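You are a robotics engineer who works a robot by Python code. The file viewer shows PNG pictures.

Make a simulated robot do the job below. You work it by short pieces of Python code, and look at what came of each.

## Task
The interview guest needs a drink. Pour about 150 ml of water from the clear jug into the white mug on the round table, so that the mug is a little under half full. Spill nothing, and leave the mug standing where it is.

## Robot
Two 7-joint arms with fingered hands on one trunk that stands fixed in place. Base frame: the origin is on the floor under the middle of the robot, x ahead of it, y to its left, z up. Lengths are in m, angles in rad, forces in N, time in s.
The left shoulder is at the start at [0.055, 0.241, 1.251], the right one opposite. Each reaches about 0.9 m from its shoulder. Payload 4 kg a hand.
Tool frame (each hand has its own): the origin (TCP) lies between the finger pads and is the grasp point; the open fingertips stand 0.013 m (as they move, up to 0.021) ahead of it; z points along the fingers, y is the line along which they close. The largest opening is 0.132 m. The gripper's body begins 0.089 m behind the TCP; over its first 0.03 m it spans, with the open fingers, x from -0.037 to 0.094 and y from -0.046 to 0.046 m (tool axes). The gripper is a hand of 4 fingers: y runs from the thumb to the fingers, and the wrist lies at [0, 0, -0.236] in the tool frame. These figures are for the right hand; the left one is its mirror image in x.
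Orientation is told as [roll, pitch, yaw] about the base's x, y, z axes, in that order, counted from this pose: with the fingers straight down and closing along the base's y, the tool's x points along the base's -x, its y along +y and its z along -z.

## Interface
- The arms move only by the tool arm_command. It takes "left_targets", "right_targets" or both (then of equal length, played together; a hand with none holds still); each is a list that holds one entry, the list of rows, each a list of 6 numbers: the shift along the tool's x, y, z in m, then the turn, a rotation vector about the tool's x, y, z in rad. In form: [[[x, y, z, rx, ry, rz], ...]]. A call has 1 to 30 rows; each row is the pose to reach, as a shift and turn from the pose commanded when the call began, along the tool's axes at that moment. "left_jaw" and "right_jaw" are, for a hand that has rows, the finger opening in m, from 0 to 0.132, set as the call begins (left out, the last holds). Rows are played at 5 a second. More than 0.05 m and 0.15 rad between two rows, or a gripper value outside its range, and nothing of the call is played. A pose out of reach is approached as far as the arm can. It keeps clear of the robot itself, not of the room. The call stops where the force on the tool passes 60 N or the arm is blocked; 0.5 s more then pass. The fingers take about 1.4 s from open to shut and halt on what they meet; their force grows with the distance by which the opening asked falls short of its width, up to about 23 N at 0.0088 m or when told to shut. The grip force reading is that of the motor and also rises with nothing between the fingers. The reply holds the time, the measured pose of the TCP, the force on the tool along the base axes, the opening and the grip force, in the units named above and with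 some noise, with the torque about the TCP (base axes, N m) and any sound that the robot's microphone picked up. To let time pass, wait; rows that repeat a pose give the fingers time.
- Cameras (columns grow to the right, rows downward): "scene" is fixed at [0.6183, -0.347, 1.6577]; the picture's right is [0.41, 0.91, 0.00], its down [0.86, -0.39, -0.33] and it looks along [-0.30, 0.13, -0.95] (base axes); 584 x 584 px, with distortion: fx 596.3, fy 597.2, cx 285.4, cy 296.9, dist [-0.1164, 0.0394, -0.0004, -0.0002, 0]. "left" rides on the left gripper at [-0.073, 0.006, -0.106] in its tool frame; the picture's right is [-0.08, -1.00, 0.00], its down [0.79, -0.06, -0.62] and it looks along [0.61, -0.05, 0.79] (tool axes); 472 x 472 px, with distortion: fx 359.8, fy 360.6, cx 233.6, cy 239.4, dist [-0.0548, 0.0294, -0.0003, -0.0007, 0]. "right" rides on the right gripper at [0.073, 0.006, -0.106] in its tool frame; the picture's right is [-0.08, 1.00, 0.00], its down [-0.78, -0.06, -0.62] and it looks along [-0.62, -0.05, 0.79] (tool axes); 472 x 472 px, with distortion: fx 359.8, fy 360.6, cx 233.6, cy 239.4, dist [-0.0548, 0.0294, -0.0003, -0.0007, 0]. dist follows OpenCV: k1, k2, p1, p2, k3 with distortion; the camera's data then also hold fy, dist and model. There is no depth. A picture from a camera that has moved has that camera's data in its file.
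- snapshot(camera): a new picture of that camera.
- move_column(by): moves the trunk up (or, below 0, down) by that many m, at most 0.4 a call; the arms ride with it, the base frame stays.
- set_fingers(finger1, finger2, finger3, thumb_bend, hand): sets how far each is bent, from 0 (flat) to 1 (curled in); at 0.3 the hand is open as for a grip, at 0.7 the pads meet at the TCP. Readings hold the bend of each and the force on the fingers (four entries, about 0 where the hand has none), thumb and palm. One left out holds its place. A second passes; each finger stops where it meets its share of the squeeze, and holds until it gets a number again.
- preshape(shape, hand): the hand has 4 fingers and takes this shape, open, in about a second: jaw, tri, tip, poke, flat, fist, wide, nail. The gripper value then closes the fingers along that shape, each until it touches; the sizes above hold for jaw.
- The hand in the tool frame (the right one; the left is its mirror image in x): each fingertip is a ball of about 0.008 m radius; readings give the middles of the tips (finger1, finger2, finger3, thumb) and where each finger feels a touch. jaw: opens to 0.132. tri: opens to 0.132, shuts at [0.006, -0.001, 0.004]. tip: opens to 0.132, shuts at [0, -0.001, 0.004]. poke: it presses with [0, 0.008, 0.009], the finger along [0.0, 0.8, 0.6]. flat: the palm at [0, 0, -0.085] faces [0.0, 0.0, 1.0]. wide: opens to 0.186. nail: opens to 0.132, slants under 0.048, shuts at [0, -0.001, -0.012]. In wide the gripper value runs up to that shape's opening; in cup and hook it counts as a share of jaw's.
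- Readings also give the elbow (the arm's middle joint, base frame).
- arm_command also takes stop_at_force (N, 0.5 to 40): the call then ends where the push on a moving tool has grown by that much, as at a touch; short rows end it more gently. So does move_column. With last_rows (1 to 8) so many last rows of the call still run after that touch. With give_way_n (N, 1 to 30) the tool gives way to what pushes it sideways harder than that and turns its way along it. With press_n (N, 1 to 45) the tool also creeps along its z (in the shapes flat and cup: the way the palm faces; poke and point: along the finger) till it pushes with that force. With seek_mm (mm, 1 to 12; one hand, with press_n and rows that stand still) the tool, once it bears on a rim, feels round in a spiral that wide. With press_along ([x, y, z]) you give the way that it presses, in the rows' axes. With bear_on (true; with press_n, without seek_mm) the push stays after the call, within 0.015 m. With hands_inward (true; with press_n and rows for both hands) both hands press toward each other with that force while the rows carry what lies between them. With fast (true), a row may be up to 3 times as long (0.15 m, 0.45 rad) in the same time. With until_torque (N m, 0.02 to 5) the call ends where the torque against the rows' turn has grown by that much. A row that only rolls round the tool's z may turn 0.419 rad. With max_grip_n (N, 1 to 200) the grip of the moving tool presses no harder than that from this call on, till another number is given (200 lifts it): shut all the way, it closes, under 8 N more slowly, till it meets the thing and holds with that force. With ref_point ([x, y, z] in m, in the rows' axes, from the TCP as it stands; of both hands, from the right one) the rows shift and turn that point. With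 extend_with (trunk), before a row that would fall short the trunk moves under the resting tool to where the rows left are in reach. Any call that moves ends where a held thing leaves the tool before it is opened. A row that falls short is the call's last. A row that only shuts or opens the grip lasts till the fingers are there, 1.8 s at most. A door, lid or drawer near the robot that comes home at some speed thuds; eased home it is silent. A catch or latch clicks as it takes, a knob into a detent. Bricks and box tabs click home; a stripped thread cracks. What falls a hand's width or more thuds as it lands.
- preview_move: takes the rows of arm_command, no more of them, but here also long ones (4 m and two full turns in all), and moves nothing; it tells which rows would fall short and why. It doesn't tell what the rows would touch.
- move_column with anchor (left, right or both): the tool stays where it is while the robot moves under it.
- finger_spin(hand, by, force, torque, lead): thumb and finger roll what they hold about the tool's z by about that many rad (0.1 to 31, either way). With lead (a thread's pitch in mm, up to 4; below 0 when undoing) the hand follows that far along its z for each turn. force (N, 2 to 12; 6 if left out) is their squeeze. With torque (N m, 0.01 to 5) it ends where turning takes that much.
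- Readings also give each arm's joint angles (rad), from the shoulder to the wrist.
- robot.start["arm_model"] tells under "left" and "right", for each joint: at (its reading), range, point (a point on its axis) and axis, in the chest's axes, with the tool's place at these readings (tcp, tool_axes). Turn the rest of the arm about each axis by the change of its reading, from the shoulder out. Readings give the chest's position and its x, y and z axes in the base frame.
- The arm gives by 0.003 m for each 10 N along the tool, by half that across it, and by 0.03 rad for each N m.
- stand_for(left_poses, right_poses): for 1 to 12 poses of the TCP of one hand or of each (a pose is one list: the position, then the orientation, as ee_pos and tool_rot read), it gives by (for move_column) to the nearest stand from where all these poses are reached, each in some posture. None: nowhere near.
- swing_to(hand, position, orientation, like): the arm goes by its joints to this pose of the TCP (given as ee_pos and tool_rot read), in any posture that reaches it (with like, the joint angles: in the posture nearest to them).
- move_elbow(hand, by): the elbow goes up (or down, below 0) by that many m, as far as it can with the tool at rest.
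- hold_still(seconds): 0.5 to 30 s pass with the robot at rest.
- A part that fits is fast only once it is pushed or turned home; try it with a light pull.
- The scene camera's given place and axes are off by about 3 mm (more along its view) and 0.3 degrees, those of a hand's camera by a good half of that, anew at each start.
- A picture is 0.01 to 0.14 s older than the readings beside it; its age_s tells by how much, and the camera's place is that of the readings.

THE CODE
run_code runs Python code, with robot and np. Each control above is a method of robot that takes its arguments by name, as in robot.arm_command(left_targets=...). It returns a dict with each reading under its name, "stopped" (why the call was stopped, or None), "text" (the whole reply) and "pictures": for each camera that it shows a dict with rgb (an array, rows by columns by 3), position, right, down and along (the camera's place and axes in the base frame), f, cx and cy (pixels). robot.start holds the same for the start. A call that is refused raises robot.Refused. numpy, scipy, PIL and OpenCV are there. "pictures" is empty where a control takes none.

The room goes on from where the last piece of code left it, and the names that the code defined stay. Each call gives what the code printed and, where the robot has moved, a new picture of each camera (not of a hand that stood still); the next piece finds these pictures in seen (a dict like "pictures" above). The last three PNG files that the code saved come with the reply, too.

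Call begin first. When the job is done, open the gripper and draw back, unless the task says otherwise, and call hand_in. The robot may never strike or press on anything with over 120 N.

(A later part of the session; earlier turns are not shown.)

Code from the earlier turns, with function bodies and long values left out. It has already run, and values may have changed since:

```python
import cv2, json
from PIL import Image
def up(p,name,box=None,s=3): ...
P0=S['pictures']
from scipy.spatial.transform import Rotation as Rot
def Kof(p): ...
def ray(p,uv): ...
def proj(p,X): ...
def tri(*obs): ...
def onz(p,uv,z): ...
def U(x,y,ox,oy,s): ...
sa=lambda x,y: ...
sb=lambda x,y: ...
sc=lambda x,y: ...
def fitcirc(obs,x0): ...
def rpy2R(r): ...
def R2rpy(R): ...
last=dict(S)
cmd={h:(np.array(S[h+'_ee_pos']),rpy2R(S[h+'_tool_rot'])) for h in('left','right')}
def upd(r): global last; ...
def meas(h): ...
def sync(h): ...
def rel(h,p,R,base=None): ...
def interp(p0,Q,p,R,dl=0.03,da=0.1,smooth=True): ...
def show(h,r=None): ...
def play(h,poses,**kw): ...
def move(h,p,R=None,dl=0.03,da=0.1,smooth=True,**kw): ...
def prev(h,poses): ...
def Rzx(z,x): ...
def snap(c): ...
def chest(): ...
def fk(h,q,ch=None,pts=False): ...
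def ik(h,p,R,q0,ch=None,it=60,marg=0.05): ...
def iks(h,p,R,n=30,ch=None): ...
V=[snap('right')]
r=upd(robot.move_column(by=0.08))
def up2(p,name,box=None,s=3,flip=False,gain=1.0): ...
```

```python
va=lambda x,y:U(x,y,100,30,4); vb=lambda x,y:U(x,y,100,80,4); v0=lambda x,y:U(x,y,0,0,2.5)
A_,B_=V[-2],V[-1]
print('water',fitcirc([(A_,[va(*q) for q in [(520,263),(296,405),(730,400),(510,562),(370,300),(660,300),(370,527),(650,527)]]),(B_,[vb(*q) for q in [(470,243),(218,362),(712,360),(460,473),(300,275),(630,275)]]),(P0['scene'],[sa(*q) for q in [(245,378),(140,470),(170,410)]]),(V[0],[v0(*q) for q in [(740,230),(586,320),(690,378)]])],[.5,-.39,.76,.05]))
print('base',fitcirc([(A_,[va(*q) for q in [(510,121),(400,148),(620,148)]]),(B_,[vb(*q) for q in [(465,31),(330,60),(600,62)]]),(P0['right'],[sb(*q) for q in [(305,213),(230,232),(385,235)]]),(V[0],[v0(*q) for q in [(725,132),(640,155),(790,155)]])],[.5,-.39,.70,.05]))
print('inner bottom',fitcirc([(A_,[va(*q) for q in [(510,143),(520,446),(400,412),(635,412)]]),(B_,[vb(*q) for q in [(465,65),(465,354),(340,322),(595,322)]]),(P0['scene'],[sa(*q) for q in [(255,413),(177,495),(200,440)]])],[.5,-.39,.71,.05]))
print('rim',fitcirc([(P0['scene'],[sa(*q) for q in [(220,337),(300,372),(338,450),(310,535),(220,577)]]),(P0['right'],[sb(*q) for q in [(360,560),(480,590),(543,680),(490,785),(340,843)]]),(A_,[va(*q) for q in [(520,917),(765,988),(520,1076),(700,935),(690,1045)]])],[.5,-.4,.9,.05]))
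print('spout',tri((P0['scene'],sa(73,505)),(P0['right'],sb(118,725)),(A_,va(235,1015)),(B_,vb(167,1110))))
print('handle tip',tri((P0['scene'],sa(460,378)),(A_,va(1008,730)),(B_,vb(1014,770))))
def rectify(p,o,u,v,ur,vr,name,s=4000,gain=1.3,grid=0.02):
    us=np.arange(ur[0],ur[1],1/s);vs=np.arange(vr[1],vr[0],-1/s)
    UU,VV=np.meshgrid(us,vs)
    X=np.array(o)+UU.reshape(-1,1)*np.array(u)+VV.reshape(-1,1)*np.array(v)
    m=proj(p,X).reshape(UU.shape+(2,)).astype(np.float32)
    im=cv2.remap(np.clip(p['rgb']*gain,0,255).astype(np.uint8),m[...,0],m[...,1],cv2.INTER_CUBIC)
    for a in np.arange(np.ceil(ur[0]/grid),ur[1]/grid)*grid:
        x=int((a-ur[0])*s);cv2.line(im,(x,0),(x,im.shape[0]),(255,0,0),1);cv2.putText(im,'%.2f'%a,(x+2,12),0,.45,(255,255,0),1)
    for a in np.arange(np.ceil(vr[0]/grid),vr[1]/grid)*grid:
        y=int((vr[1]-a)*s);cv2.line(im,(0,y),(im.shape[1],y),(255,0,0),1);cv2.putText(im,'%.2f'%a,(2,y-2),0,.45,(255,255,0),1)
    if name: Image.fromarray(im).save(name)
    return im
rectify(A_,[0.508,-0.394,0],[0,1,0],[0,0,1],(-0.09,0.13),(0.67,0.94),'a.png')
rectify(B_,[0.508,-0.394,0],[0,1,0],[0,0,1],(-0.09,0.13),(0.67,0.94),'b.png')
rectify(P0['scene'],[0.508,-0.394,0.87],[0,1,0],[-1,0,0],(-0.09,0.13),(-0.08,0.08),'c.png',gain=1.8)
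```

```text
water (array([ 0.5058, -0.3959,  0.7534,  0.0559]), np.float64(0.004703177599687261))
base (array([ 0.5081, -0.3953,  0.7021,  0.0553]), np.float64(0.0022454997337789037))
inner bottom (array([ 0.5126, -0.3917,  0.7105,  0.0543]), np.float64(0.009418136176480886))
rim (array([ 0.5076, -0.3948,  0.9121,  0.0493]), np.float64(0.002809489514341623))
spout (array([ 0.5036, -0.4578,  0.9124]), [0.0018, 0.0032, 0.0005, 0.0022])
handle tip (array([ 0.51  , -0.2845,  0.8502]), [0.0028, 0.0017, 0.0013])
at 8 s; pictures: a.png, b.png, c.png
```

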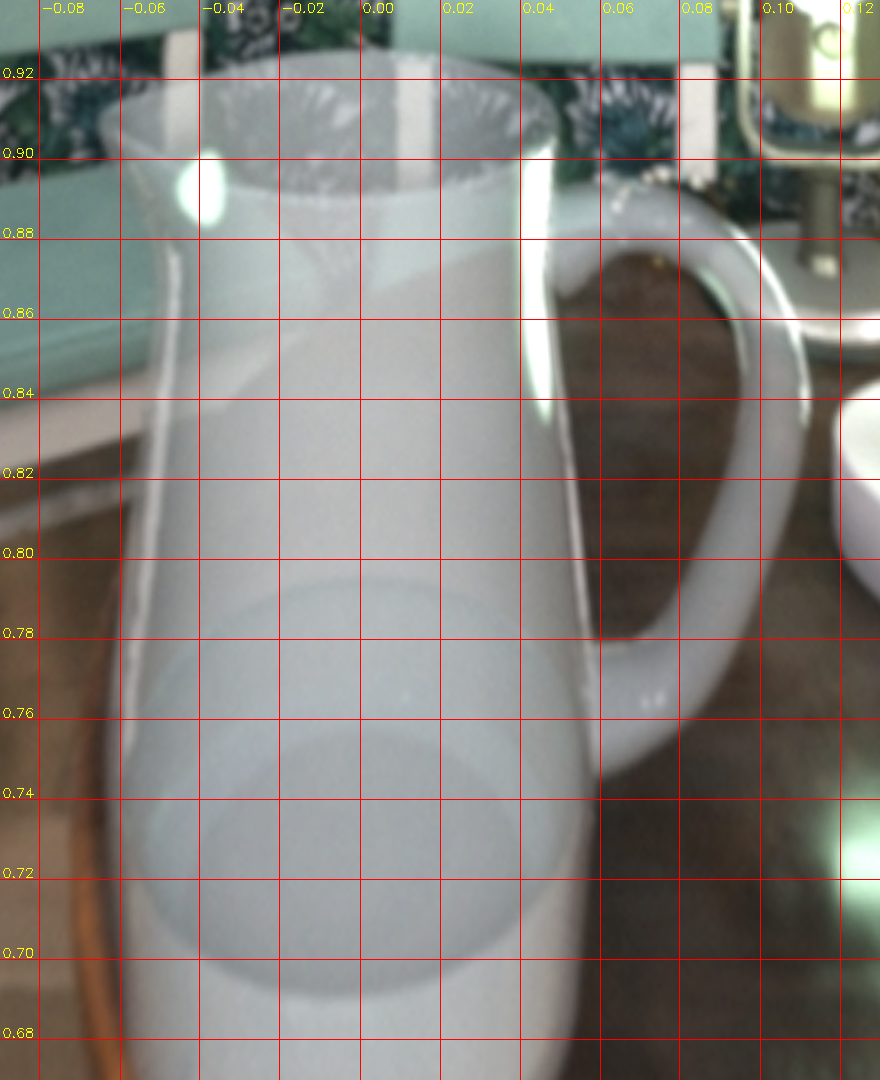

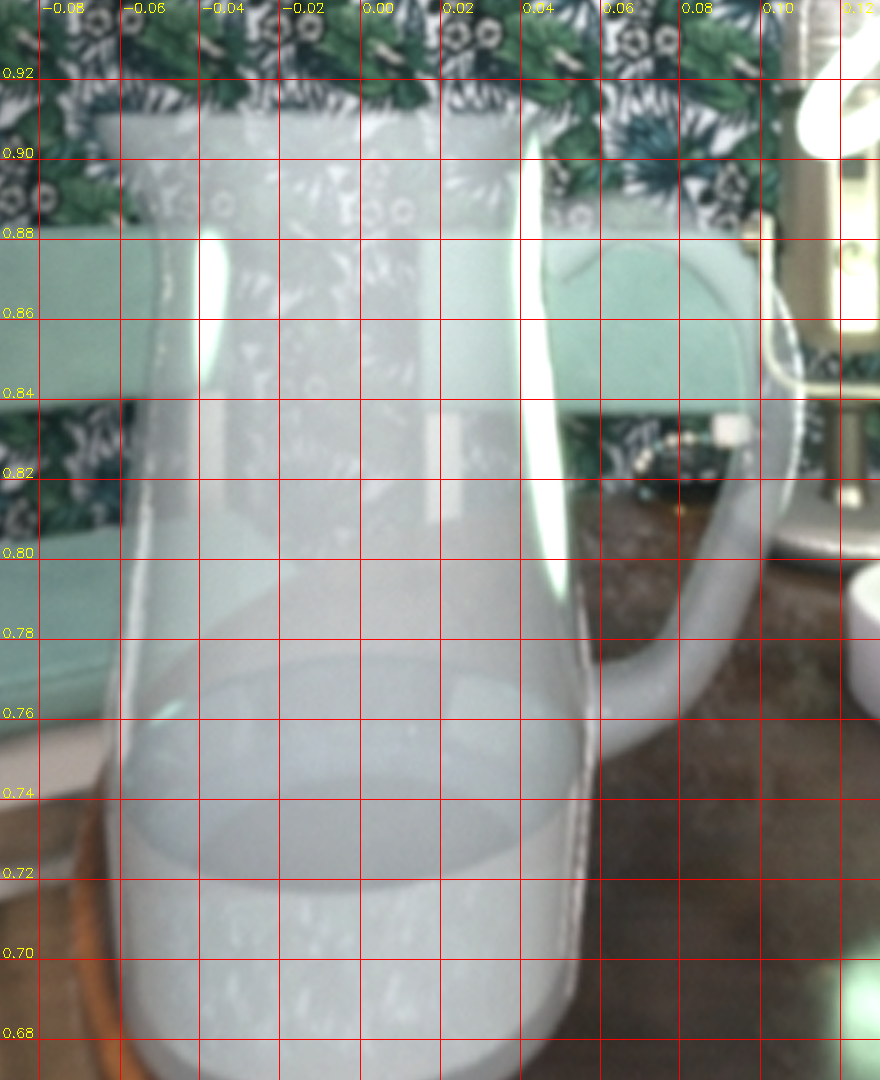

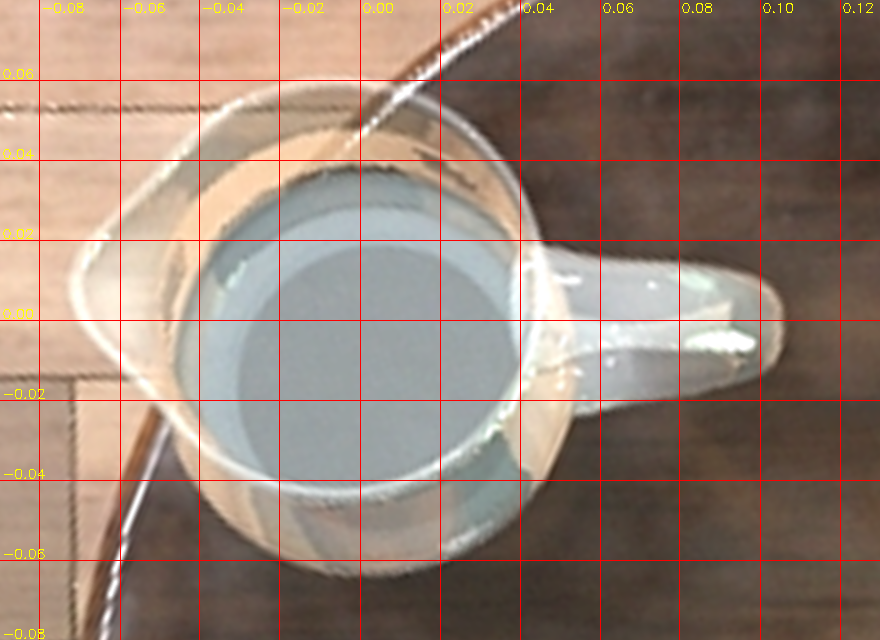

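```python
JC=np.array([0.5075,-0.3955]); MUG=np.array([0.490,-0.157])
def Rtool(yaw,tilt=0,pitch=0):
    R=Rzx([np.cos(yaw),np.sin(yaw),0],[0,0,1])
    return R@Rot.from_rotvec([0,0,tilt]).as_matrix()
LIP_T=np.array([0.09,0.064,-0.005])
def pourpose(yaw,tilt,lip):
    R=Rtool(yaw,tilt); return np.array(lip)-R@LIP_T,R
cp,cR=chest()
for dz in (0,-0.1):
  ch=(cp+[0.004 if dz else 0,0,dz],cR)
  print('dz',dz)
  for name,(p,R) in [('grasp',(np.r_[JC+[0.005,0],0.82],Rtool(0))),('pre',(np.r_[JC+[-0.1,0],0.82],Rtool(0)))]+[('pour%.1f'%y,pourpose(y,1.45,[0.48,-0.157,0.81])) for y in (0,0.6,1.0,1.4)]:
    s=iks('right',p,R,14,ch); s.sort(key=lambda q:q[1])
    print(name,p)
    for q in s[::2]: print('   ',np.round(q,2),fk('right',q,ch,True)[2][3])
```

```text
dz 0
grasp [ 0.5125 -0.3955  0.82  ]
    [ 0.06 -0.18 -2.25  1.2   1.8   0.91  2.53] [ 0.0882 -0.2038  0.991 ]
    [ 0.05 -0.17 -2.27  1.2  -1.31 -0.9  -0.62] [ 0.085  -0.2065  0.9904]
    [ 0.97  0.55  0.38  1.2  -0.65  1.66  1.47] [ 0.2802 -0.4095  1.138 ]
    [ 0.56  0.83  1.32  1.19  1.86 -1.28 -1.93] [ 0.1777 -0.4743  1.1122]
pre [ 0.4075 -0.3955  0.82  ]
    [ 0.41 -0.35 -1.29  1.38 -1.97 -1.62 -0.6 ] [ 0.1751 -0.1507  1.0233]
    [-0.16 -0.25 -2.22  1.38  1.88  1.02  2.56] [ 0.0132 -0.1811  0.9942]
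    [ 0.89  0.59  0.31  1.38 -0.7   1.92  1.41] [ 0.257  -0.4239  1.1252]
    [ 0.38  0.94  1.35  1.38  1.77 -1.45 -2.  ] [ 0.1271 -0.5     1.1175]
    [ 2.77  2.46 -0.48  1.38 -2.15  0.86  1.26] [-0.0242 -0.4476  1.0659]
pour0.0 [ 0.485  -0.0599  0.8627]
    [ 0.16  0.3   1.93  1.42  1.68 -1.15 -1.3 ] [ 0.1155 -0.3137  1.001 ]
    [ 0.46  0.33  1.48  1.42 -1.15  1.45  1.93] [ 0.1972 -0.3249  1.0313]
pour0.6 [ 0.4293 -0.0741  0.8627]
    [ 0.94  0.46  0.68  1.6  -1.21  1.45  2.35] [ 0.292  -0.3761  1.1264]
    [ 0.77  0.6   0.99  1.6   1.74 -1.24 -0.85] [ 0.2445 -0.4135  1.105 ]
    [ 0.59  0.67  1.25  1.6   1.6  -1.07 -0.87] [ 0.2024 -0.4307  1.0873]
pour1.0 [ 0.401  -0.1004  0.8627]
    [-0.12 -0.35 -2.5   1.51 -1.81 -1.61  1.09] [ 0.0358 -0.1401  1.0023]
    [ 1.17  0.25  0.11  1.51 -1.28  1.66  2.7 ] [ 0.345  -0.3211  1.172 ]
    [ 0.93  0.69  0.8   1.51  1.32 -1.13 -0.45] [ 0.2606 -0.442   1.1468]
    [ 0.9   0.7   0.84  1.51  1.29 -1.11 -0.44] [ 0.2545 -0.4461  1.1444]
pour1.4 [ 0.3852 -0.1356  0.8627]
    [ 0.07 -0.13 -2.51  1.27 -1.86 -1.96  1.1 ] [ 0.0988 -0.2133  0.9915]
    [ 0.07 -0.13 -2.52  1.27 -1.86 -1.95  1.1 ] [ 0.0981 -0.2143  0.9913]
    [ 1.17  0.14 -0.2   1.27 -1.47  1.82  2.94] [ 0.351  -0.2945  1.1722]
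    [ 1.07  0.62  0.58  1.27  0.95 -1.3  -0.06] [ 0.2915 -0.4274  1.1709]
    [ 1.04  0.66  0.66  1.27  0.88 -1.26 -0.03] [ 0.2822 -0.436   1.1674]
    [ 0.78  0.8   1.2   1.27 -2.68  1.1  -2.95] [ 0.2234 -0.4686  1.1392]
dz -0.1
grasp [ 0.5125 -0.3955  0.82  ]
    [ 0.95 -0.33 -0.94  1.65 -2.46 -1.77 -0.64] [ 0.3153 -0.1544  1.024 ]
    [-0.14 -0.15 -2.5   1.65  1.7   0.67  2.94] [ 0.0295 -0.2068  0.8895]
    [ 1.31  0.66  0.22  1.65 -0.71  1.76  1.34] [ 0.3116 -0.4474  1.132 ]
    [ 1.08  0.97  0.73  1.65  2.11 -1.48 -2.03] [ 0.2305 -0.5122  1.1125]
    [ 2.84  2.42 -0.29  1.65 -1.89  0.51  0.98] [ 0.0041 -0.4615  0.9714]
pre [ 0.4075 -0.3955  0.82  ]
    [-0.28 -0.32 -2.28  1.82 -1.42 -0.92 -0.22] [-0.0177 -0.1542  0.9059]
    [ 1.01  1.03  0.6   1.81  2.   -1.71 -2.09] [ 0.2017 -0.527   1.1082]
    [ 0.65  1.18  1.1   1.82 -1.31  1.49  0.98] [ 0.1383 -0.5473  1.0977]
    [ 2.49  2.49 -0.09  1.81  0.99 -0.55 -1.99] [-0.0897 -0.4463  0.995 ]
pour0.0 [ 0.485  -0.0599  0.8627]
    [ 0.76  0.41  1.24  1.82  2.24 -1.7  -1.36] [ 0.2704 -0.3521  0.9872]
    [ 0.44  0.45  1.63  1.82  2.02 -1.44 -1.53] [ 0.1927 -0.3634  0.9406]
pour0.6 [ 0.4293 -0.0741  0.8627]
    [ 1.13  0.61  0.69  1.99 -1.18  1.41  2.15] [ 0.3075 -0.4231  1.085 ]
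    [ 1.09  0.65  0.75  1.99  1.94 -1.37 -1.01] [ 0.2974 -0.4319  1.0793]
    [ 0.86  0.78  1.06  1.99  1.83 -1.15 -1.08] [ 0.2432 -0.4648  1.0498]
pour1.0 [ 0.401  -0.1004  0.8627]
    [ 1.44  0.39  0.14  1.9  -1.38  1.56  2.56] [ 0.3662 -0.3682  1.1592]
    [ 1.35  0.67  0.41  1.9   1.57 -1.26 -0.61] [ 0.3185 -0.4435  1.1428]
    [ 1.12  0.9   0.8   1.9   1.35 -0.96 -0.58] [ 0.2525 -0.4963  1.1119]
pour1.4 [ 0.3852 -0.1356  0.8627]
    [ 1.47  0.11 -0.26  1.68 -1.54  1.86  2.82] [ 0.3896 -0.2861  1.1668]
    [ 1.5   0.27 -0.11  1.68 -1.68  1.68  2.83] [ 0.3811 -0.3356  1.1772]
    [ 1.29  0.89  0.66  1.68  0.79 -1.06 -0.01] [ 0.2702 -0.4952  1.1449]
    [ 1.03  1.02  1.07  1.68 -2.64  0.93 -2.95] [ 0.2215 -0.5187  1.1145]
at 8 s; pictures: none, as the robot has not moved
```

```python
print('lamp top',tri((V[0],(366,341)),(V[1],(358,286))), tri((V[0],(394,338)),(V[1],(385,284))))
print('lamp right tip',tri((V[0],(326,288)),(V[1],(321,238)),(P0['scene'],(371,487))))
for z in (0.85,0.9,0.95): print(z,'lamp left tip',onz(P0['scene'],(487,412),z),'plant',onz(P0['scene'],(476,450),z),onz(P0['scene'],(518,402),z),onz(P0['scene'],(565,393),z))
print('lamp base',onz(P0['scene'],(391,466),0.735))
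show('left')
for yaw in (1.0,1.3,1.57):
    R=rpy2R([0,0,yaw])
    print(yaw,R@np.array([0.61,-0.05,0.79]),R@np.array([-0.073,0.006,-0.106]))
    print(prev('left',[(np.array([0.49,0.03,1.08]),R)]))
```

```text
lamp top (array([ 0.6512, -0.1769,  0.9857]), [0.0001, 0.0001]) (array([ 0.6374, -0.1307,  0.9835]), [0.0001, 0.0001])
lamp right tip (array([ 0.6475, -0.2455,  0.9091]), [0.0031, 0.0035, 0.001])
0.85 lamp left tip [ 0.6291 -0.0499  0.85  ] plant [ 0.6671 -0.0888  0.85  ] [ 0.6358 -0.0033  0.85  ] [0.6538 0.0646 0.85  ]
0.9 lamp left tip [ 0.6284 -0.0683  0.9   ] plant [ 0.6641 -0.1048  0.9   ] [ 0.6347 -0.0246  0.9   ] [0.6516 0.0391 0.9   ]
0.95 lamp left tip [ 0.6278 -0.0867  0.95  ] plant [ 0.6611 -0.1208  0.95  ] [ 0.6336 -0.0459  0.95  ] [0.6494 0.0136 0.95  ]
lamp base [ 0.6397 -0.1819  0.735 ]
t 8.2 left pos [ 0.4552 -0.0635  1.1998] rot [0.001 0.    0.001] F [-0.3, 0.2, 0.8] T [-0.01, -0.02, -0.02] w 0.1317 gf 0.0 q [2.049, 0.068, 1.293, 1.532, 2.066, 1.374, -0.223] elbow [0.3592, 0.2365, 1.4822] stop None
1.0 [-0.2875 -0.5403 -0.79  ] [0.0344 0.0647 0.106 ]
every row is in reach
left fingertips at the last pose, as now bent (base frame): [[0.44, 0.089, 1.075], [0.428, 0.069, 1.075], [0.415, 0.05, 1.075], [0.554, -0.012, 1.076]]
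1.3 [-0.115  -0.6011 -0.79  ] [0.0137 0.0719 0.106 ]
every row is in reach
left fingertips at the last pose, as now bent (base frame): [[0.425, 0.071, 1.075], [0.419, 0.049, 1.075], [0.413, 0.027, 1.075], [0.563, 0.009, 1.076]]
1.57 [ 0.0495 -0.61   -0.79  ] [-0.0059  0.073   0.106 ]
every row is in reach
left fingertips at the last pose, as now bent (base frame): [[0.416, 0.052, 1.075], [0.416, 0.029, 1.075], [0.416, 0.006, 1.075], [0.566, 0.029, 1.076]]
at 8 s; pictures: scene
```

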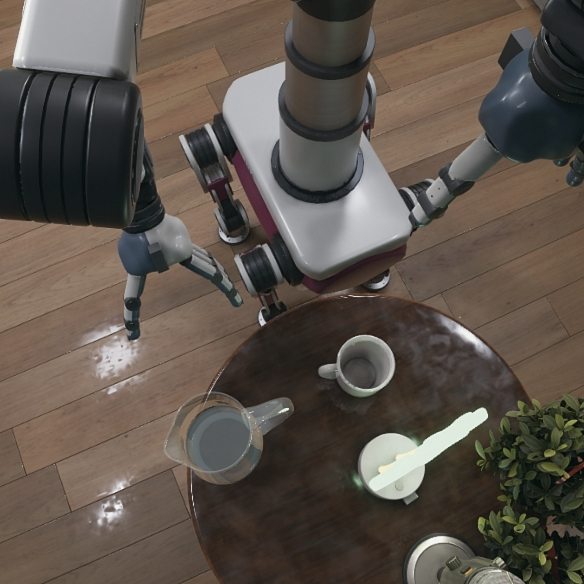

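```python
M=[]
move('left',[0.47,-0.15,1.12],rpy2R([0,0,1.57])); M.append(snap('left'))
move('left',[0.47,-0.13,0.96],rpy2R([0,0,1.57])); M.append(snap('left'))
move('left',[0.47,-0.05,0.92],rpy2R([0,0,1.57])); M.append(snap('left'))
def around(p,X,name,half=60,s=8,gain=1.0):
    c=np.round(proj(p,X)[0]).astype(int); box=(c[0]-half,c[1]-half,c[0]+half,c[1]+half)
    up2(p,name,box,s,gain=gain); print(name,'origin',box[:2],'s',s); return lambda x,y:U(x,y,box[0],box[1],s)
fm=[around(p,[0.49,-0.157,0.76],n,80,6) for p,n in zip(M,['a.png','b.png','c.png'])]
```

```text
t 13.3 left pos [ 0.4706 -0.1506  1.1204] rot [-0.002 -0.001  1.568] F [-0.7, -0.2, 0.2] T [0.0, 0.02, 0.0] w 0.1317 gf 0.0 q [1.998, -0.257, 1.075, 1.227, 2.206, 1.204, 1.251] elbow [0.3505, 0.128, 1.452] stop None
t 15.4 left pos [ 0.4699 -0.1309  0.9605] rot [ 0.    -0.001  1.568] F [0.1, -0.6, 0.0] T [-0.03, -0.04, -0.03] w 0.1317 gf 0.2 q [1.688, -0.246, 0.976, 1.223, 1.932, 1.038, 1.332] elbow [0.376, 0.1329, 1.3478] stop None
t 16.8 left pos [ 0.4693 -0.0505  0.9196] rot [-0.002 -0.001  1.568] F [0.0, 0.4, -0.9] T [0.01, 0.01, 0.01] w 0.1317 gf 0.2 q [1.684, -0.075, 0.876, 1.431, 1.829, 0.901, 1.372] elbow [0.3927, 0.1909, 1.3474] stop None
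a.png origin (np.int64(169), np.int64(-32)) s 6
b.png origin (np.int64(175), np.int64(27)) s 6
c.png origin (np.int64(168), np.int64(133)) s 6
at 17 s; pictures: scene, left, a.png, b.png, c.png
```

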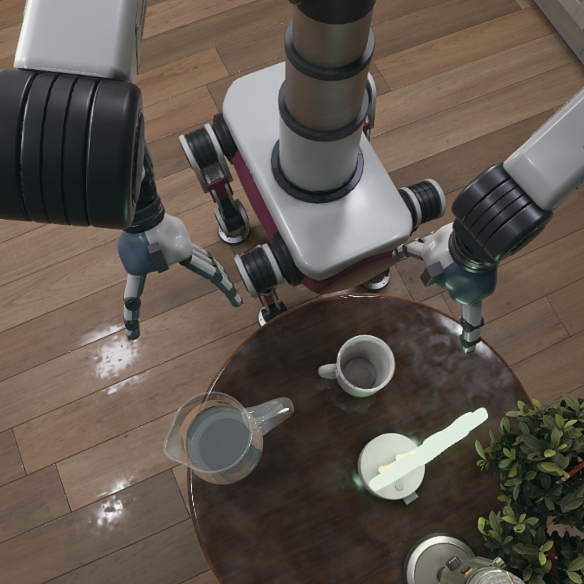

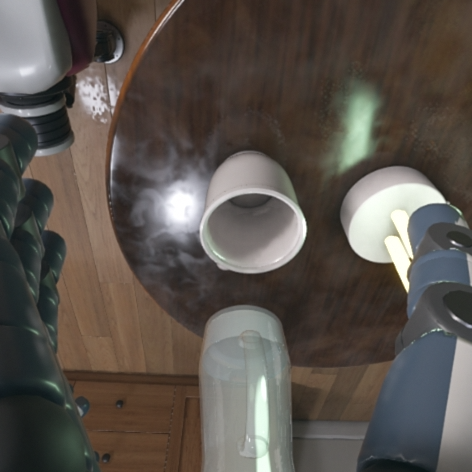

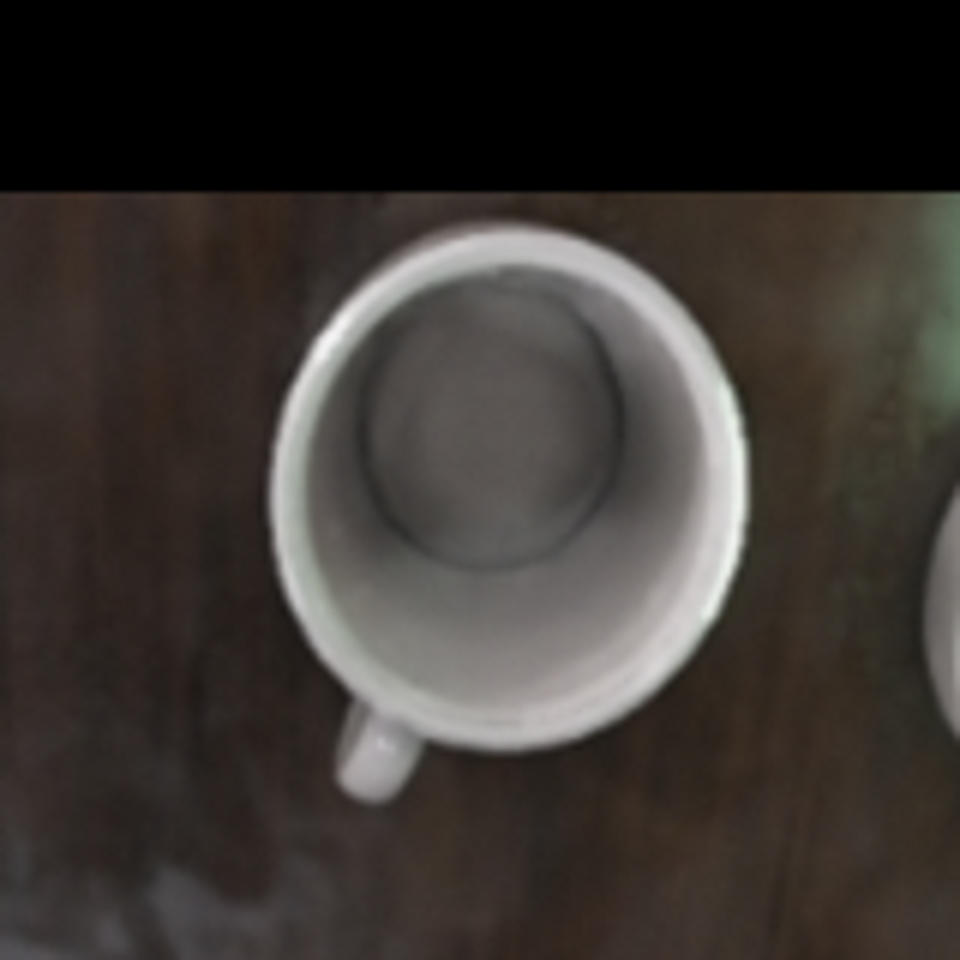

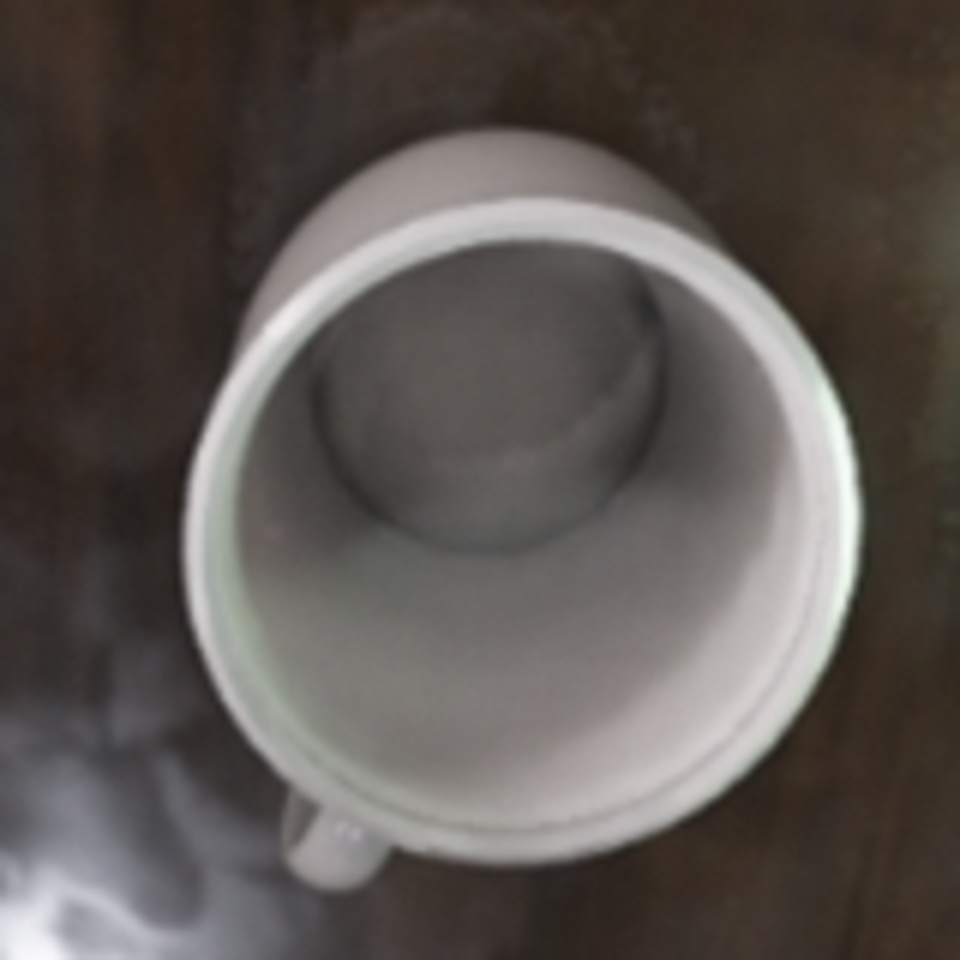

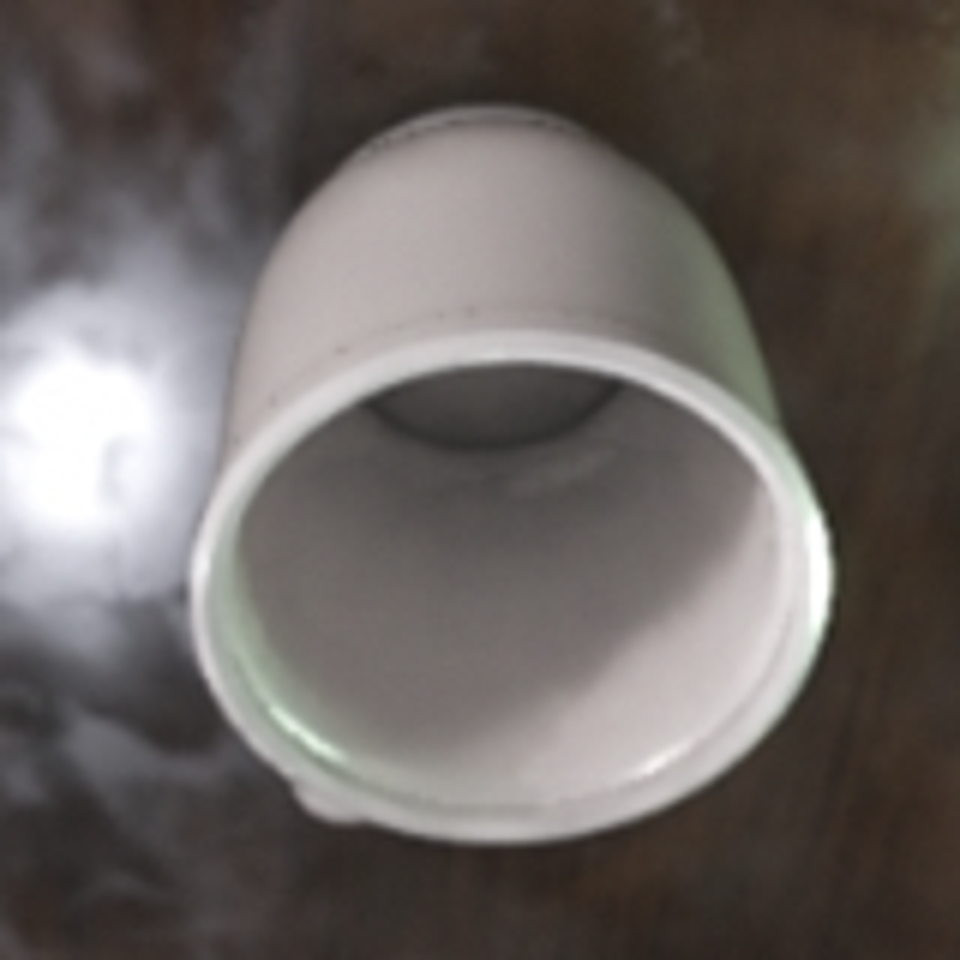

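```python
def pts(f,l): return [f(*q) for q in l]
print('outer rim',fitcirc([(M[0],pts(fm[0],[(510,227),(270,490),(750,485),(510,751),(680,308),(335,320),(680,672)])),(M[1],pts(fm[1],[(540,198),(184,535),(862,520),(515,866),(760,283),(290,292),(760,758)])),(M[2],pts(fm[2],[(520,330),(190,590),(835,572),(510,845),(720,393),(300,400),(740,752)]))],[.49,-.157,.79,.043]))
print('inner rim',fitcirc([(M[0],pts(fm[0],[(510,264),(303,490),(708,485),(510,712)])),(M[1],pts(fm[1],[(530,239),(233,520),(806,510),(515,812)])),(M[2],pts(fm[2],[(515,361),(238,565),(782,555),(505,790)]))],[.49,-.157,.79,.043]))
print('floor',fitcirc([(M[0],pts(fm[0],[(492,570),(362,430),(622,420),(400,530),(580,530),(590,318)])),(M[1],pts(fm[1],[(485,552),(315,400),(664,370),(370,510),(610,500)])),(M[2],pts(fm[2],[(490,449),(375,408),(615,392)])),(P0['scene'],pts(sa,[(655,232),(710,282),(695,250),(620,243)]))],[.49,-.157,.71,.03]))
print('foot',fitcirc([(M[2],pts(fm[2],[(485,102),(380,132),(590,130)]))],[.49,-.157,.70,.028]))
rectify(V[1],[0.49,-0.157,0],[-0.83,0.55,0],[0,0,1],(-0.07,0.07),(0.66,0.82),'a.png',s=6000,grid=0.01)
```

```text
outer rim (array([ 0.4933, -0.1553,  0.7931,  0.0436]), np.float64(0.0015544916730894642))
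inner rim (array([ 0.493 , -0.1547,  0.7898,  0.0372]), np.float64(0.0009967193169903715))
floor (array([ 0.4928, -0.1563,  0.7062,  0.0288]), np.float64(0.005219706716850129))
foot (array([ 0.4923, -0.1552,  0.6996,  0.0316]), np.float64(7.995144465922088e-08))
at 17 s; pictures: a.png
```

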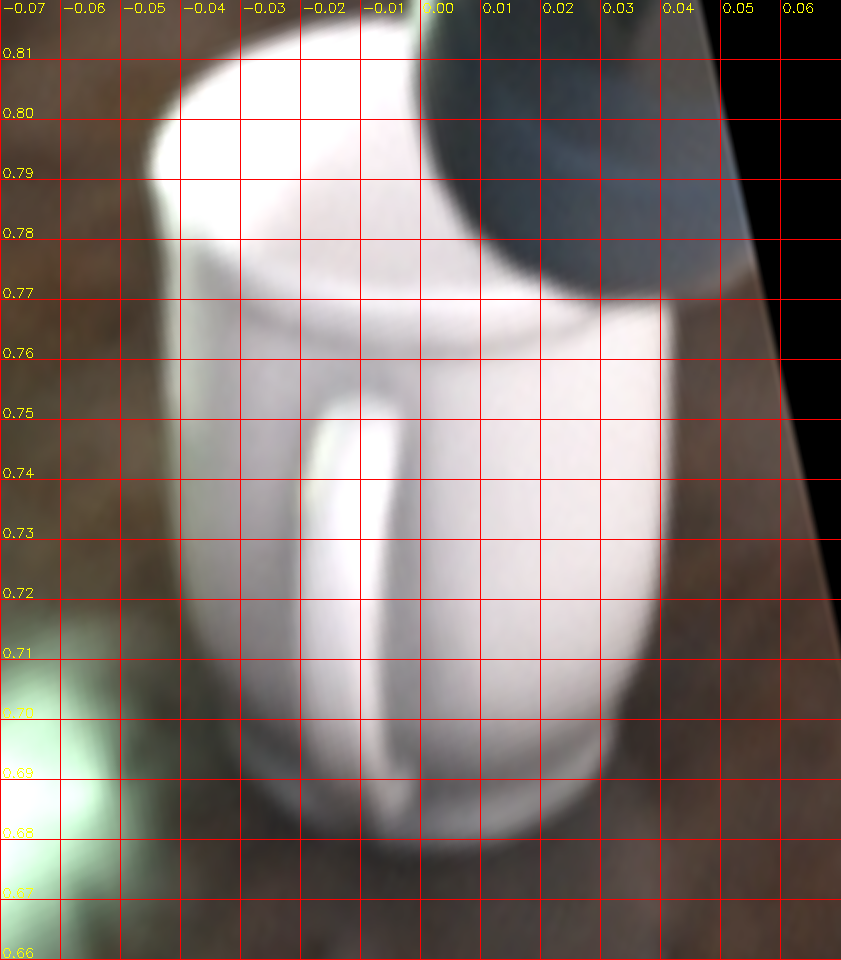

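```python
MUG=np.array([0.4925,-0.156])
move('left',[0.45,0.08,1.08])
move('right',[0.33,-0.50,0.90])
p,R=cmd['right']
poses=[(p,R@Rot.from_rotvec([0,0,a]).as_matrix()) for a in np.linspace(0,np.pi,13)[1:]]
print(prev('right',poses))
```

```text
t 19.5 left pos [0.4498 0.0802 1.0798] rot [-0.002 -0.001  1.568] F [-0.5, 0.7, 0.2] T [0.01, -0.01, -0.01] w 0.1317 gf 0.0 q [2.077, 0.356, 0.929, 1.911, 1.925, 1.025, 1.297] elbow [0.3442, 0.339, 1.4711] stop None
t 21.4 right pos [ 0.3285 -0.5009  0.8991] rot [-0.006 -0.616  0.001] F [-0.1, -0.1, -0.2] T [0.02, 0.03, 0.0] w 0.1314 gf 0.2 q [1.82, 0.571, -0.578, 2.108, -0.831, 1.131, -1.443] elbow [0.3269, -0.4417, 1.3752] stop None
every row is in reach
right fingertips at the last pose, as now bent (base frame): [[0.351, -0.575, 0.91], [0.333, -0.575, 0.897], [0.314, -0.575, 0.883], [0.332, -0.426, 0.897]]
at 21 s; pictures: scene, right, left
```

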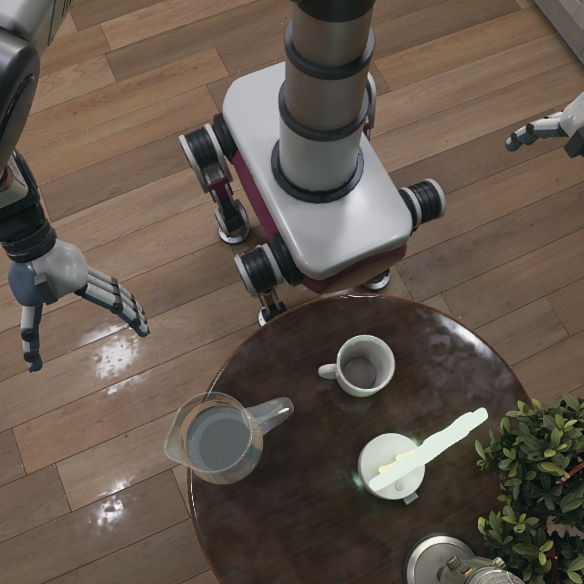

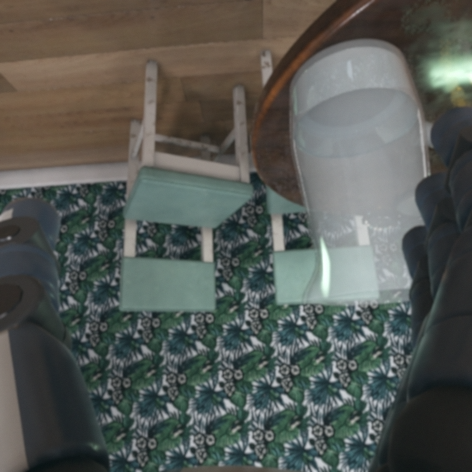

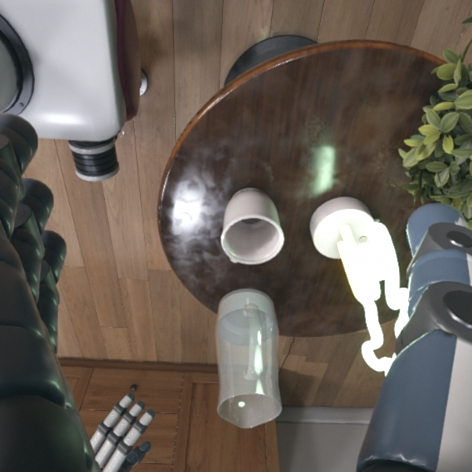

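```python
play('right',poses); show('right')
for tgt in ([0.40,-0.42,1.0],[0.42,-0.40,1.02],[0.40,-0.3955,0.82],[0.50,-0.40,1.05]):
    print(tgt,prev('right',[(np.array(tgt),Rtool(0))]))
```

```text
t 24.3 right pos [ 0.3314 -0.5009  0.8996] rot [0.002 0.616 3.141] F [0.8, 0.6, -0.8] T [-0.02, -0.02, -0.01] w 0.1314 gf 0.1 q [2.658, 1.262, -0.731, 2.121, -0.62, 0.49, 0.801] elbow [0.1095, -0.5735, 1.3918] stop None
[0.4, -0.42, 1.0] every row is in reach
right fingertips at the last pose, as now bent (base frame): [[0.405, -0.494, 1.023], [0.405, -0.494, 1.0], [0.405, -0.495, 0.977], [0.404, -0.345, 1.0]]
[0.42, -0.4, 1.02] every row is in reach
right fingertips at the last pose, as now bent (base frame): [[0.425, -0.474, 1.043], [0.425, -0.474, 1.02], [0.425, -0.475, 0.997], [0.425, -0.325, 1.02]]
[0.4, -0.3955, 0.82] every row is in reach
right fingertips at the last pose, as now bent (base frame): [[0.405, -0.47, 0.843], [0.405, -0.471, 0.82], [0.405, -0.471, 0.797], [0.404, -0.322, 0.82]]
[0.5, -0.4, 1.05] every row is in reach
right fingertips at the last pose, as now bent (base frame): [[0.505, -0.475, 1.073], [0.505, -0.475, 1.05], [0.505, -0.475, 1.027], [0.505, -0.326, 1.05]]
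at 24 s; pictures: scene, right
```

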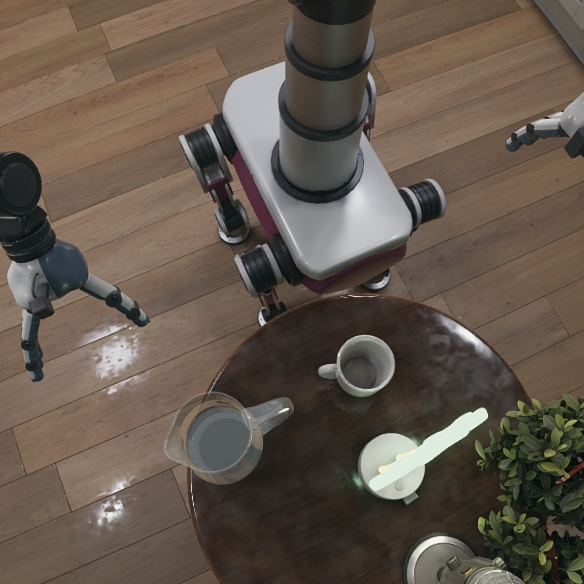

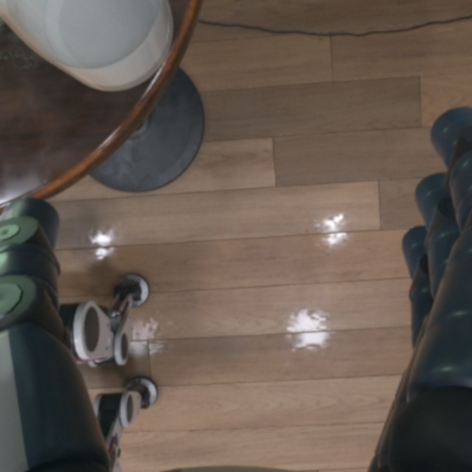

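```python
move('right',[0.40,-0.46,1.02],Rtool(0))
move('right',[0.52,-0.38,1.12],Rtool(0))
def handpic(name,xoff=0.0):
    p,R=meas('right'); s=snap('scene')
    return rectify(s,p+R[:,0]*xoff,-R[:,1],R[:,2],(-0.12,0.12),(-0.16,0.04),name,s=4000,gain=1.4)
handpic('a.png')
play('right',[cmd['right']]*3,right_jaw=0.105); print(last['right_fingertips'],last['right_bend'])
handpic('b.png')
```

```text
t 27.6 right pos [ 0.3998 -0.46    1.0202] rot [ 1.506  1.563 -1.641] F [-0.1, 0.4, 0.6] T [0.0, -0.02, 0.0] w 0.1314 gf 0.1 q [2.616, 1.6, -0.679, 2.049, -1.405, 1.243, 1.035] elbow [0.0559, -0.5839, 1.2937] stop None
t 29.8 right pos [ 0.52   -0.381   1.1184] rot [ 1.472  1.566 -1.674] F [0.4, -0.8, -0.4] T [-0.01, 0.0, -0.03] w 0.1314 gf 0.1 q [2.817, 1.894, -0.248, 2.243, -0.862, 0.766, 0.326] elbow [0.04, -0.5616, 1.2085] stop None
[[0.0231, 0.0611, 0.0054], [-0.0002, 0.0601, 0.0052], [-0.0233, 0.0595, 0.0052], [0.0006, -0.0615, 0.0039]] [0.38, 0.39, 0.39, 0.39]
at 31 s; pictures: scene, right, a.png, b.png
```

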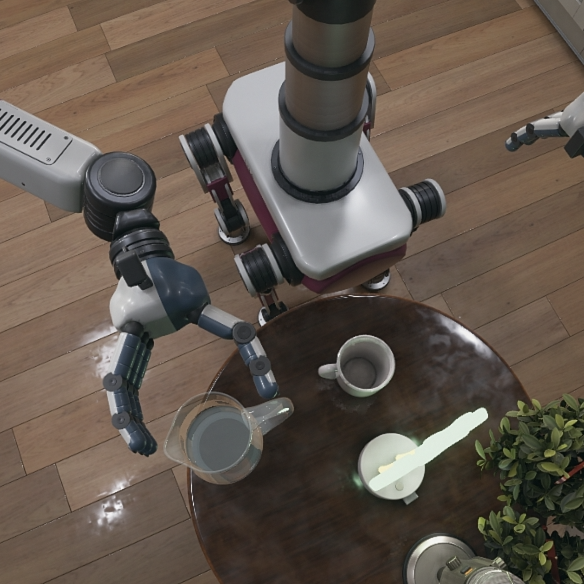

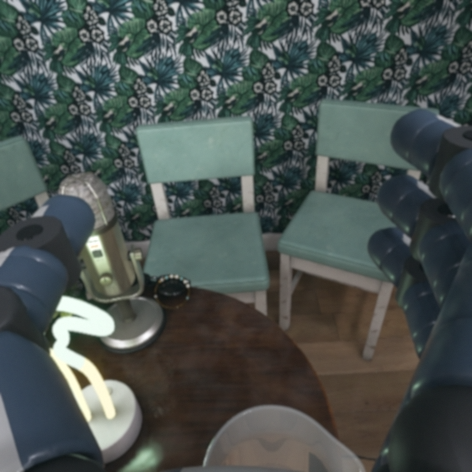

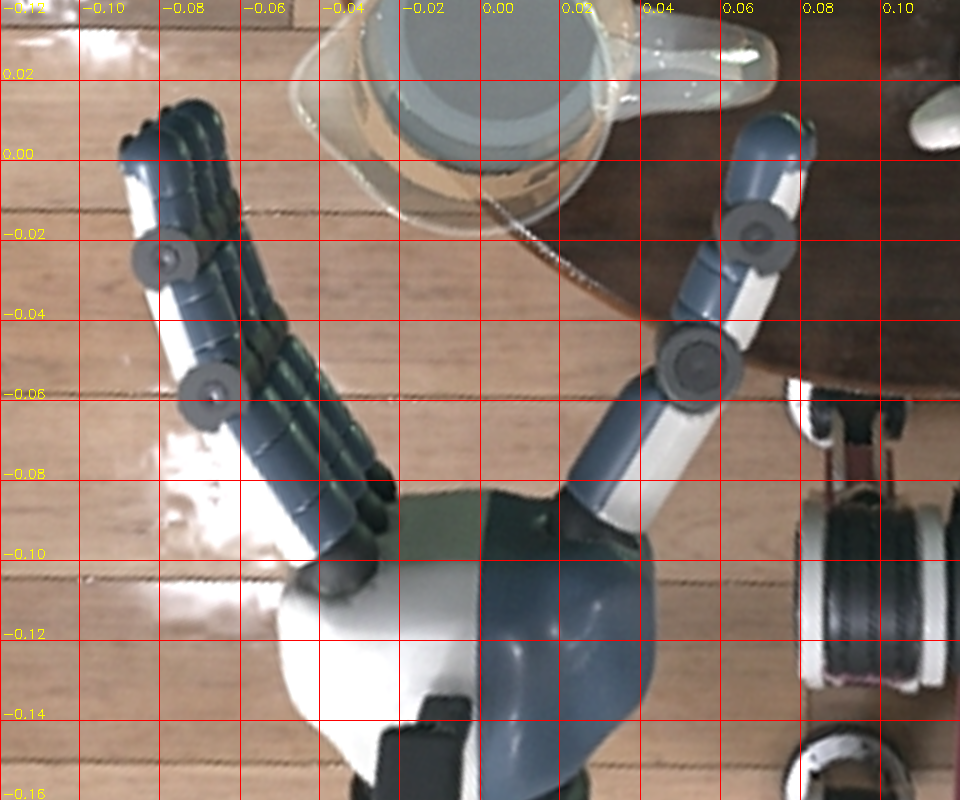

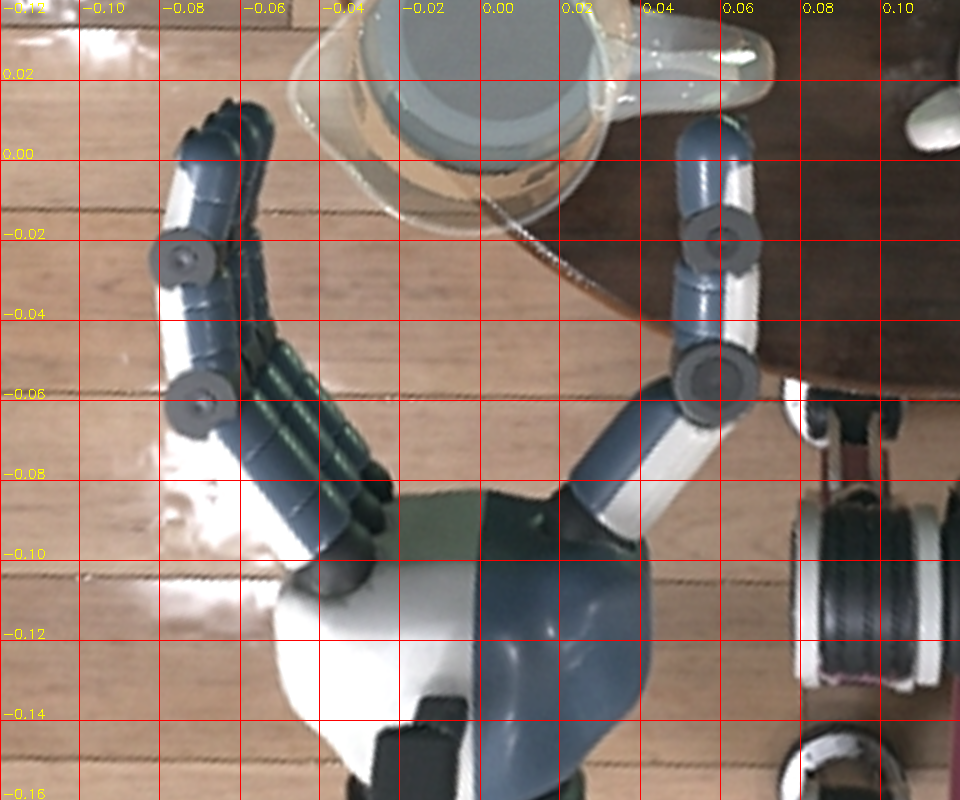

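```python
GY=-0.03; RG=Rtool(GY); ZG=0.822
def gp(d,z=ZG): return np.r_[JC,z]+RG[:,2]*d
move('right',[0.39,-0.41,1.02],RG,right_jaw=0.129)
move('right',gp(-0.115),RG)
r=upd(robot.hold_still(seconds=5)); print(r['text'])
r=upd(robot.hold_still(seconds=5)); print(r['right_contact_force'],r['right_torque'])
```

```text
t 33.7 right pos [ 0.3898 -0.4117  1.02  ] rot [ 1.309  1.565 -1.863] F [0.2, 0.2, -0.2] T [-0.01, 0.0, -0.03] w 0.1294 gf 0.0 q [2.234, 1.932, -0.14, 2.171, -1.471, 0.981, 0.777] elbow [-0.0298, -0.5618, 1.2262] stop None
t 36.1 right pos [ 0.393  -0.394   0.8211] rot [ 1.43   1.562 -1.745] F [0.6, 0.3, 0.4] T [0.0, 0.01, -0.03] w 0.1295 gf 0.0 q [2.779, 2.377, -0.614, 1.447, -1.957, 0.958, 1.127] elbow [-0.0228, -0.4672, 1.0745] stop None
t: 41.1
left_ee_pos: [0.4499, 0.0803, 1.0801]
left_tool_rot: [-0.002, -0.001, 1.568]
left_contact_force: [0.9, 0.0, -0.7]
left_mean force: [-0.1, -0.03, 0.01]
left_torque: [-0.02, -0.02, 0.01]
left_gripper_width: 0.1317
left_gripper_force: 0.0
left_shape: jaw
left_bend: [0.3, 0.3, 0.3, 0.3]
left_finger forces: [0.0, 0.0, 0.1, 0.0, 0.1, 0.1]
left_fingertips: [[-0.0233, 0.0745, 0.005], [0.0005, 0.0744, 0.0048], [0.0226, 0.0738, 0.005], [0.0003, -0.0764, 0.0046]]
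left_joint angles: [2.079, 0.356, 0.929, 1.909, 1.927, 1.028, 1.295]
left_elbow: [0.3488, 0.3374, 1.4673]
right_ee_pos: [0.3931, -0.3942, 0.8214]
right_tool_rot: [1.227, 1.564, -1.949]
right_contact_force: [0.3, -0.3, 0.3]
right_mean force: [-0.01, -0.06, -0.04]
right_torque: [-0.03, -0.04, 0.02]
right_gripper_width: 0.1295
right_gripper_force: 0.0
right_shape: jaw
right_bend: [0.31, 0.31, 0.31, 0.31]
right_finger forces: [0.0, 0.0, 0.1, 0.0, 0.1, 0.0]
right_fingertips: [[0.0226, 0.0729, 0.0055], [0.0004, 0.0729, 0.0042], [-0.0234, 0.0732, 0.0051], [0.0007, -0.0741, 0.0043]]
right_joint angles: [2.777, 2.377, -0.613, 1.449, -1.953, 0.956, 1.126]
right_elbow: [-0.0228, -0.4672, 1.0745]
trunk travel left (down, up): [-0.338, 0.013]
chest position: [0.0302, 0.0007, 1.3277]
chest axes: [[1.0, 0.0, -0.0004], [0.0, 1.0, 0.0], [0.0004, 0.0, 1.0]]
[0.8, 1.3, -0.4] [0.02, 0.0, 0.01]
at 46 s; pictures: scene, right
```

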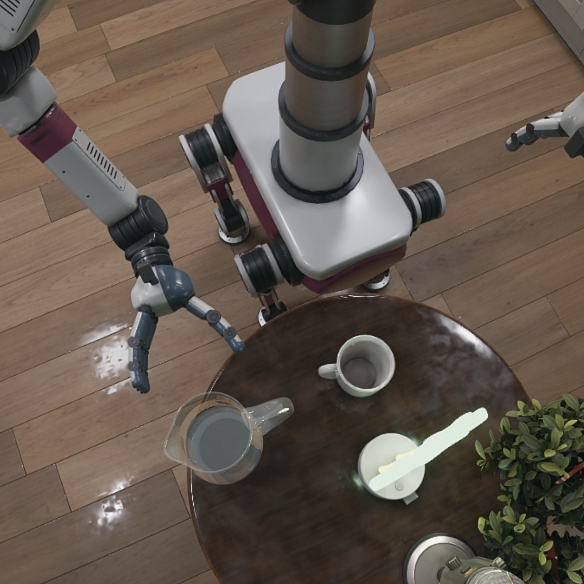

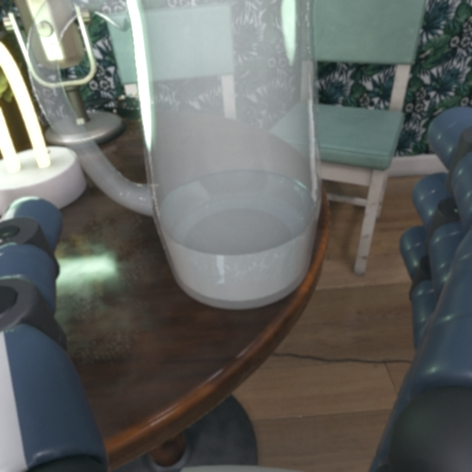

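```python
V.append(seen['right'])
DEP=0.018
LIP_T=np.array([0.911-ZG,0.0635,-DEP])
def plan(yaw):
    s=np.array([np.sin(yaw),-np.cos(yaw)])
    lipxy=MUG-0.015*s
    return [(gp(DEP),RG),(gp(DEP,ZG+0.05),RG),pourpose(yaw,0,np.r_[lipxy-0.03*s,0.97]),pourpose(yaw,0.6,np.r_[lipxy,0.91]),pourpose(yaw,1.1,np.r_[lipxy,0.83]),pourpose(yaw,1.55,np.r_[lipxy,0.815])]
for y in (0.6,1.0,1.3): print(y,prev('right',plan(y)))
```

```text
0.6 right hand would fall short: row 1, 3, 4, 5, 6 (row 1: joint 1, 2 at its end (1 is at the shoulder); short by 0.029 m and 0.0 rad; another posture of the arm reaches the last pose; with extend_with the robot looks for a place from which the rows are in reach)
right fingertips at the last pose, as now bent (base frame): [[0.467, -0.078, 0.803], [0.454, -0.059, 0.803], [0.441, -0.04, 0.802], [0.451, -0.056, 0.95]]
1.0 right hand would fall short: row 1, 3, 4, 5, 6 (row 1: joint 1, 2 at its end (1 is at the shoulder); short by 0.029 m and 0.0 rad; another posture of the arm reaches the last pose; with extend_with the robot looks for a place from which the rows are in reach)
right fingertips at the last pose, as now bent (base frame): [[0.438, -0.094, 0.803], [0.419, -0.082, 0.803], [0.399, -0.069, 0.802], [0.416, -0.08, 0.95]]
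1.3 right hand would fall short: row 1, 3, 4, 5, 6 (row 1: joint 1, 2 at its end (1 is at the shoulder); short by 0.029 m and 0.0 rad; another posture of the arm reaches the last pose; with extend_with the robot looks for a place from which the rows are in reach)
right fingertips at the last pose, as now bent (base frame): [[0.422, -0.113, 0.803], [0.4, -0.107, 0.803], [0.377, -0.101, 0.802], [0.397, -0.107, 0.95]]
at 46 s; pictures: scene
```

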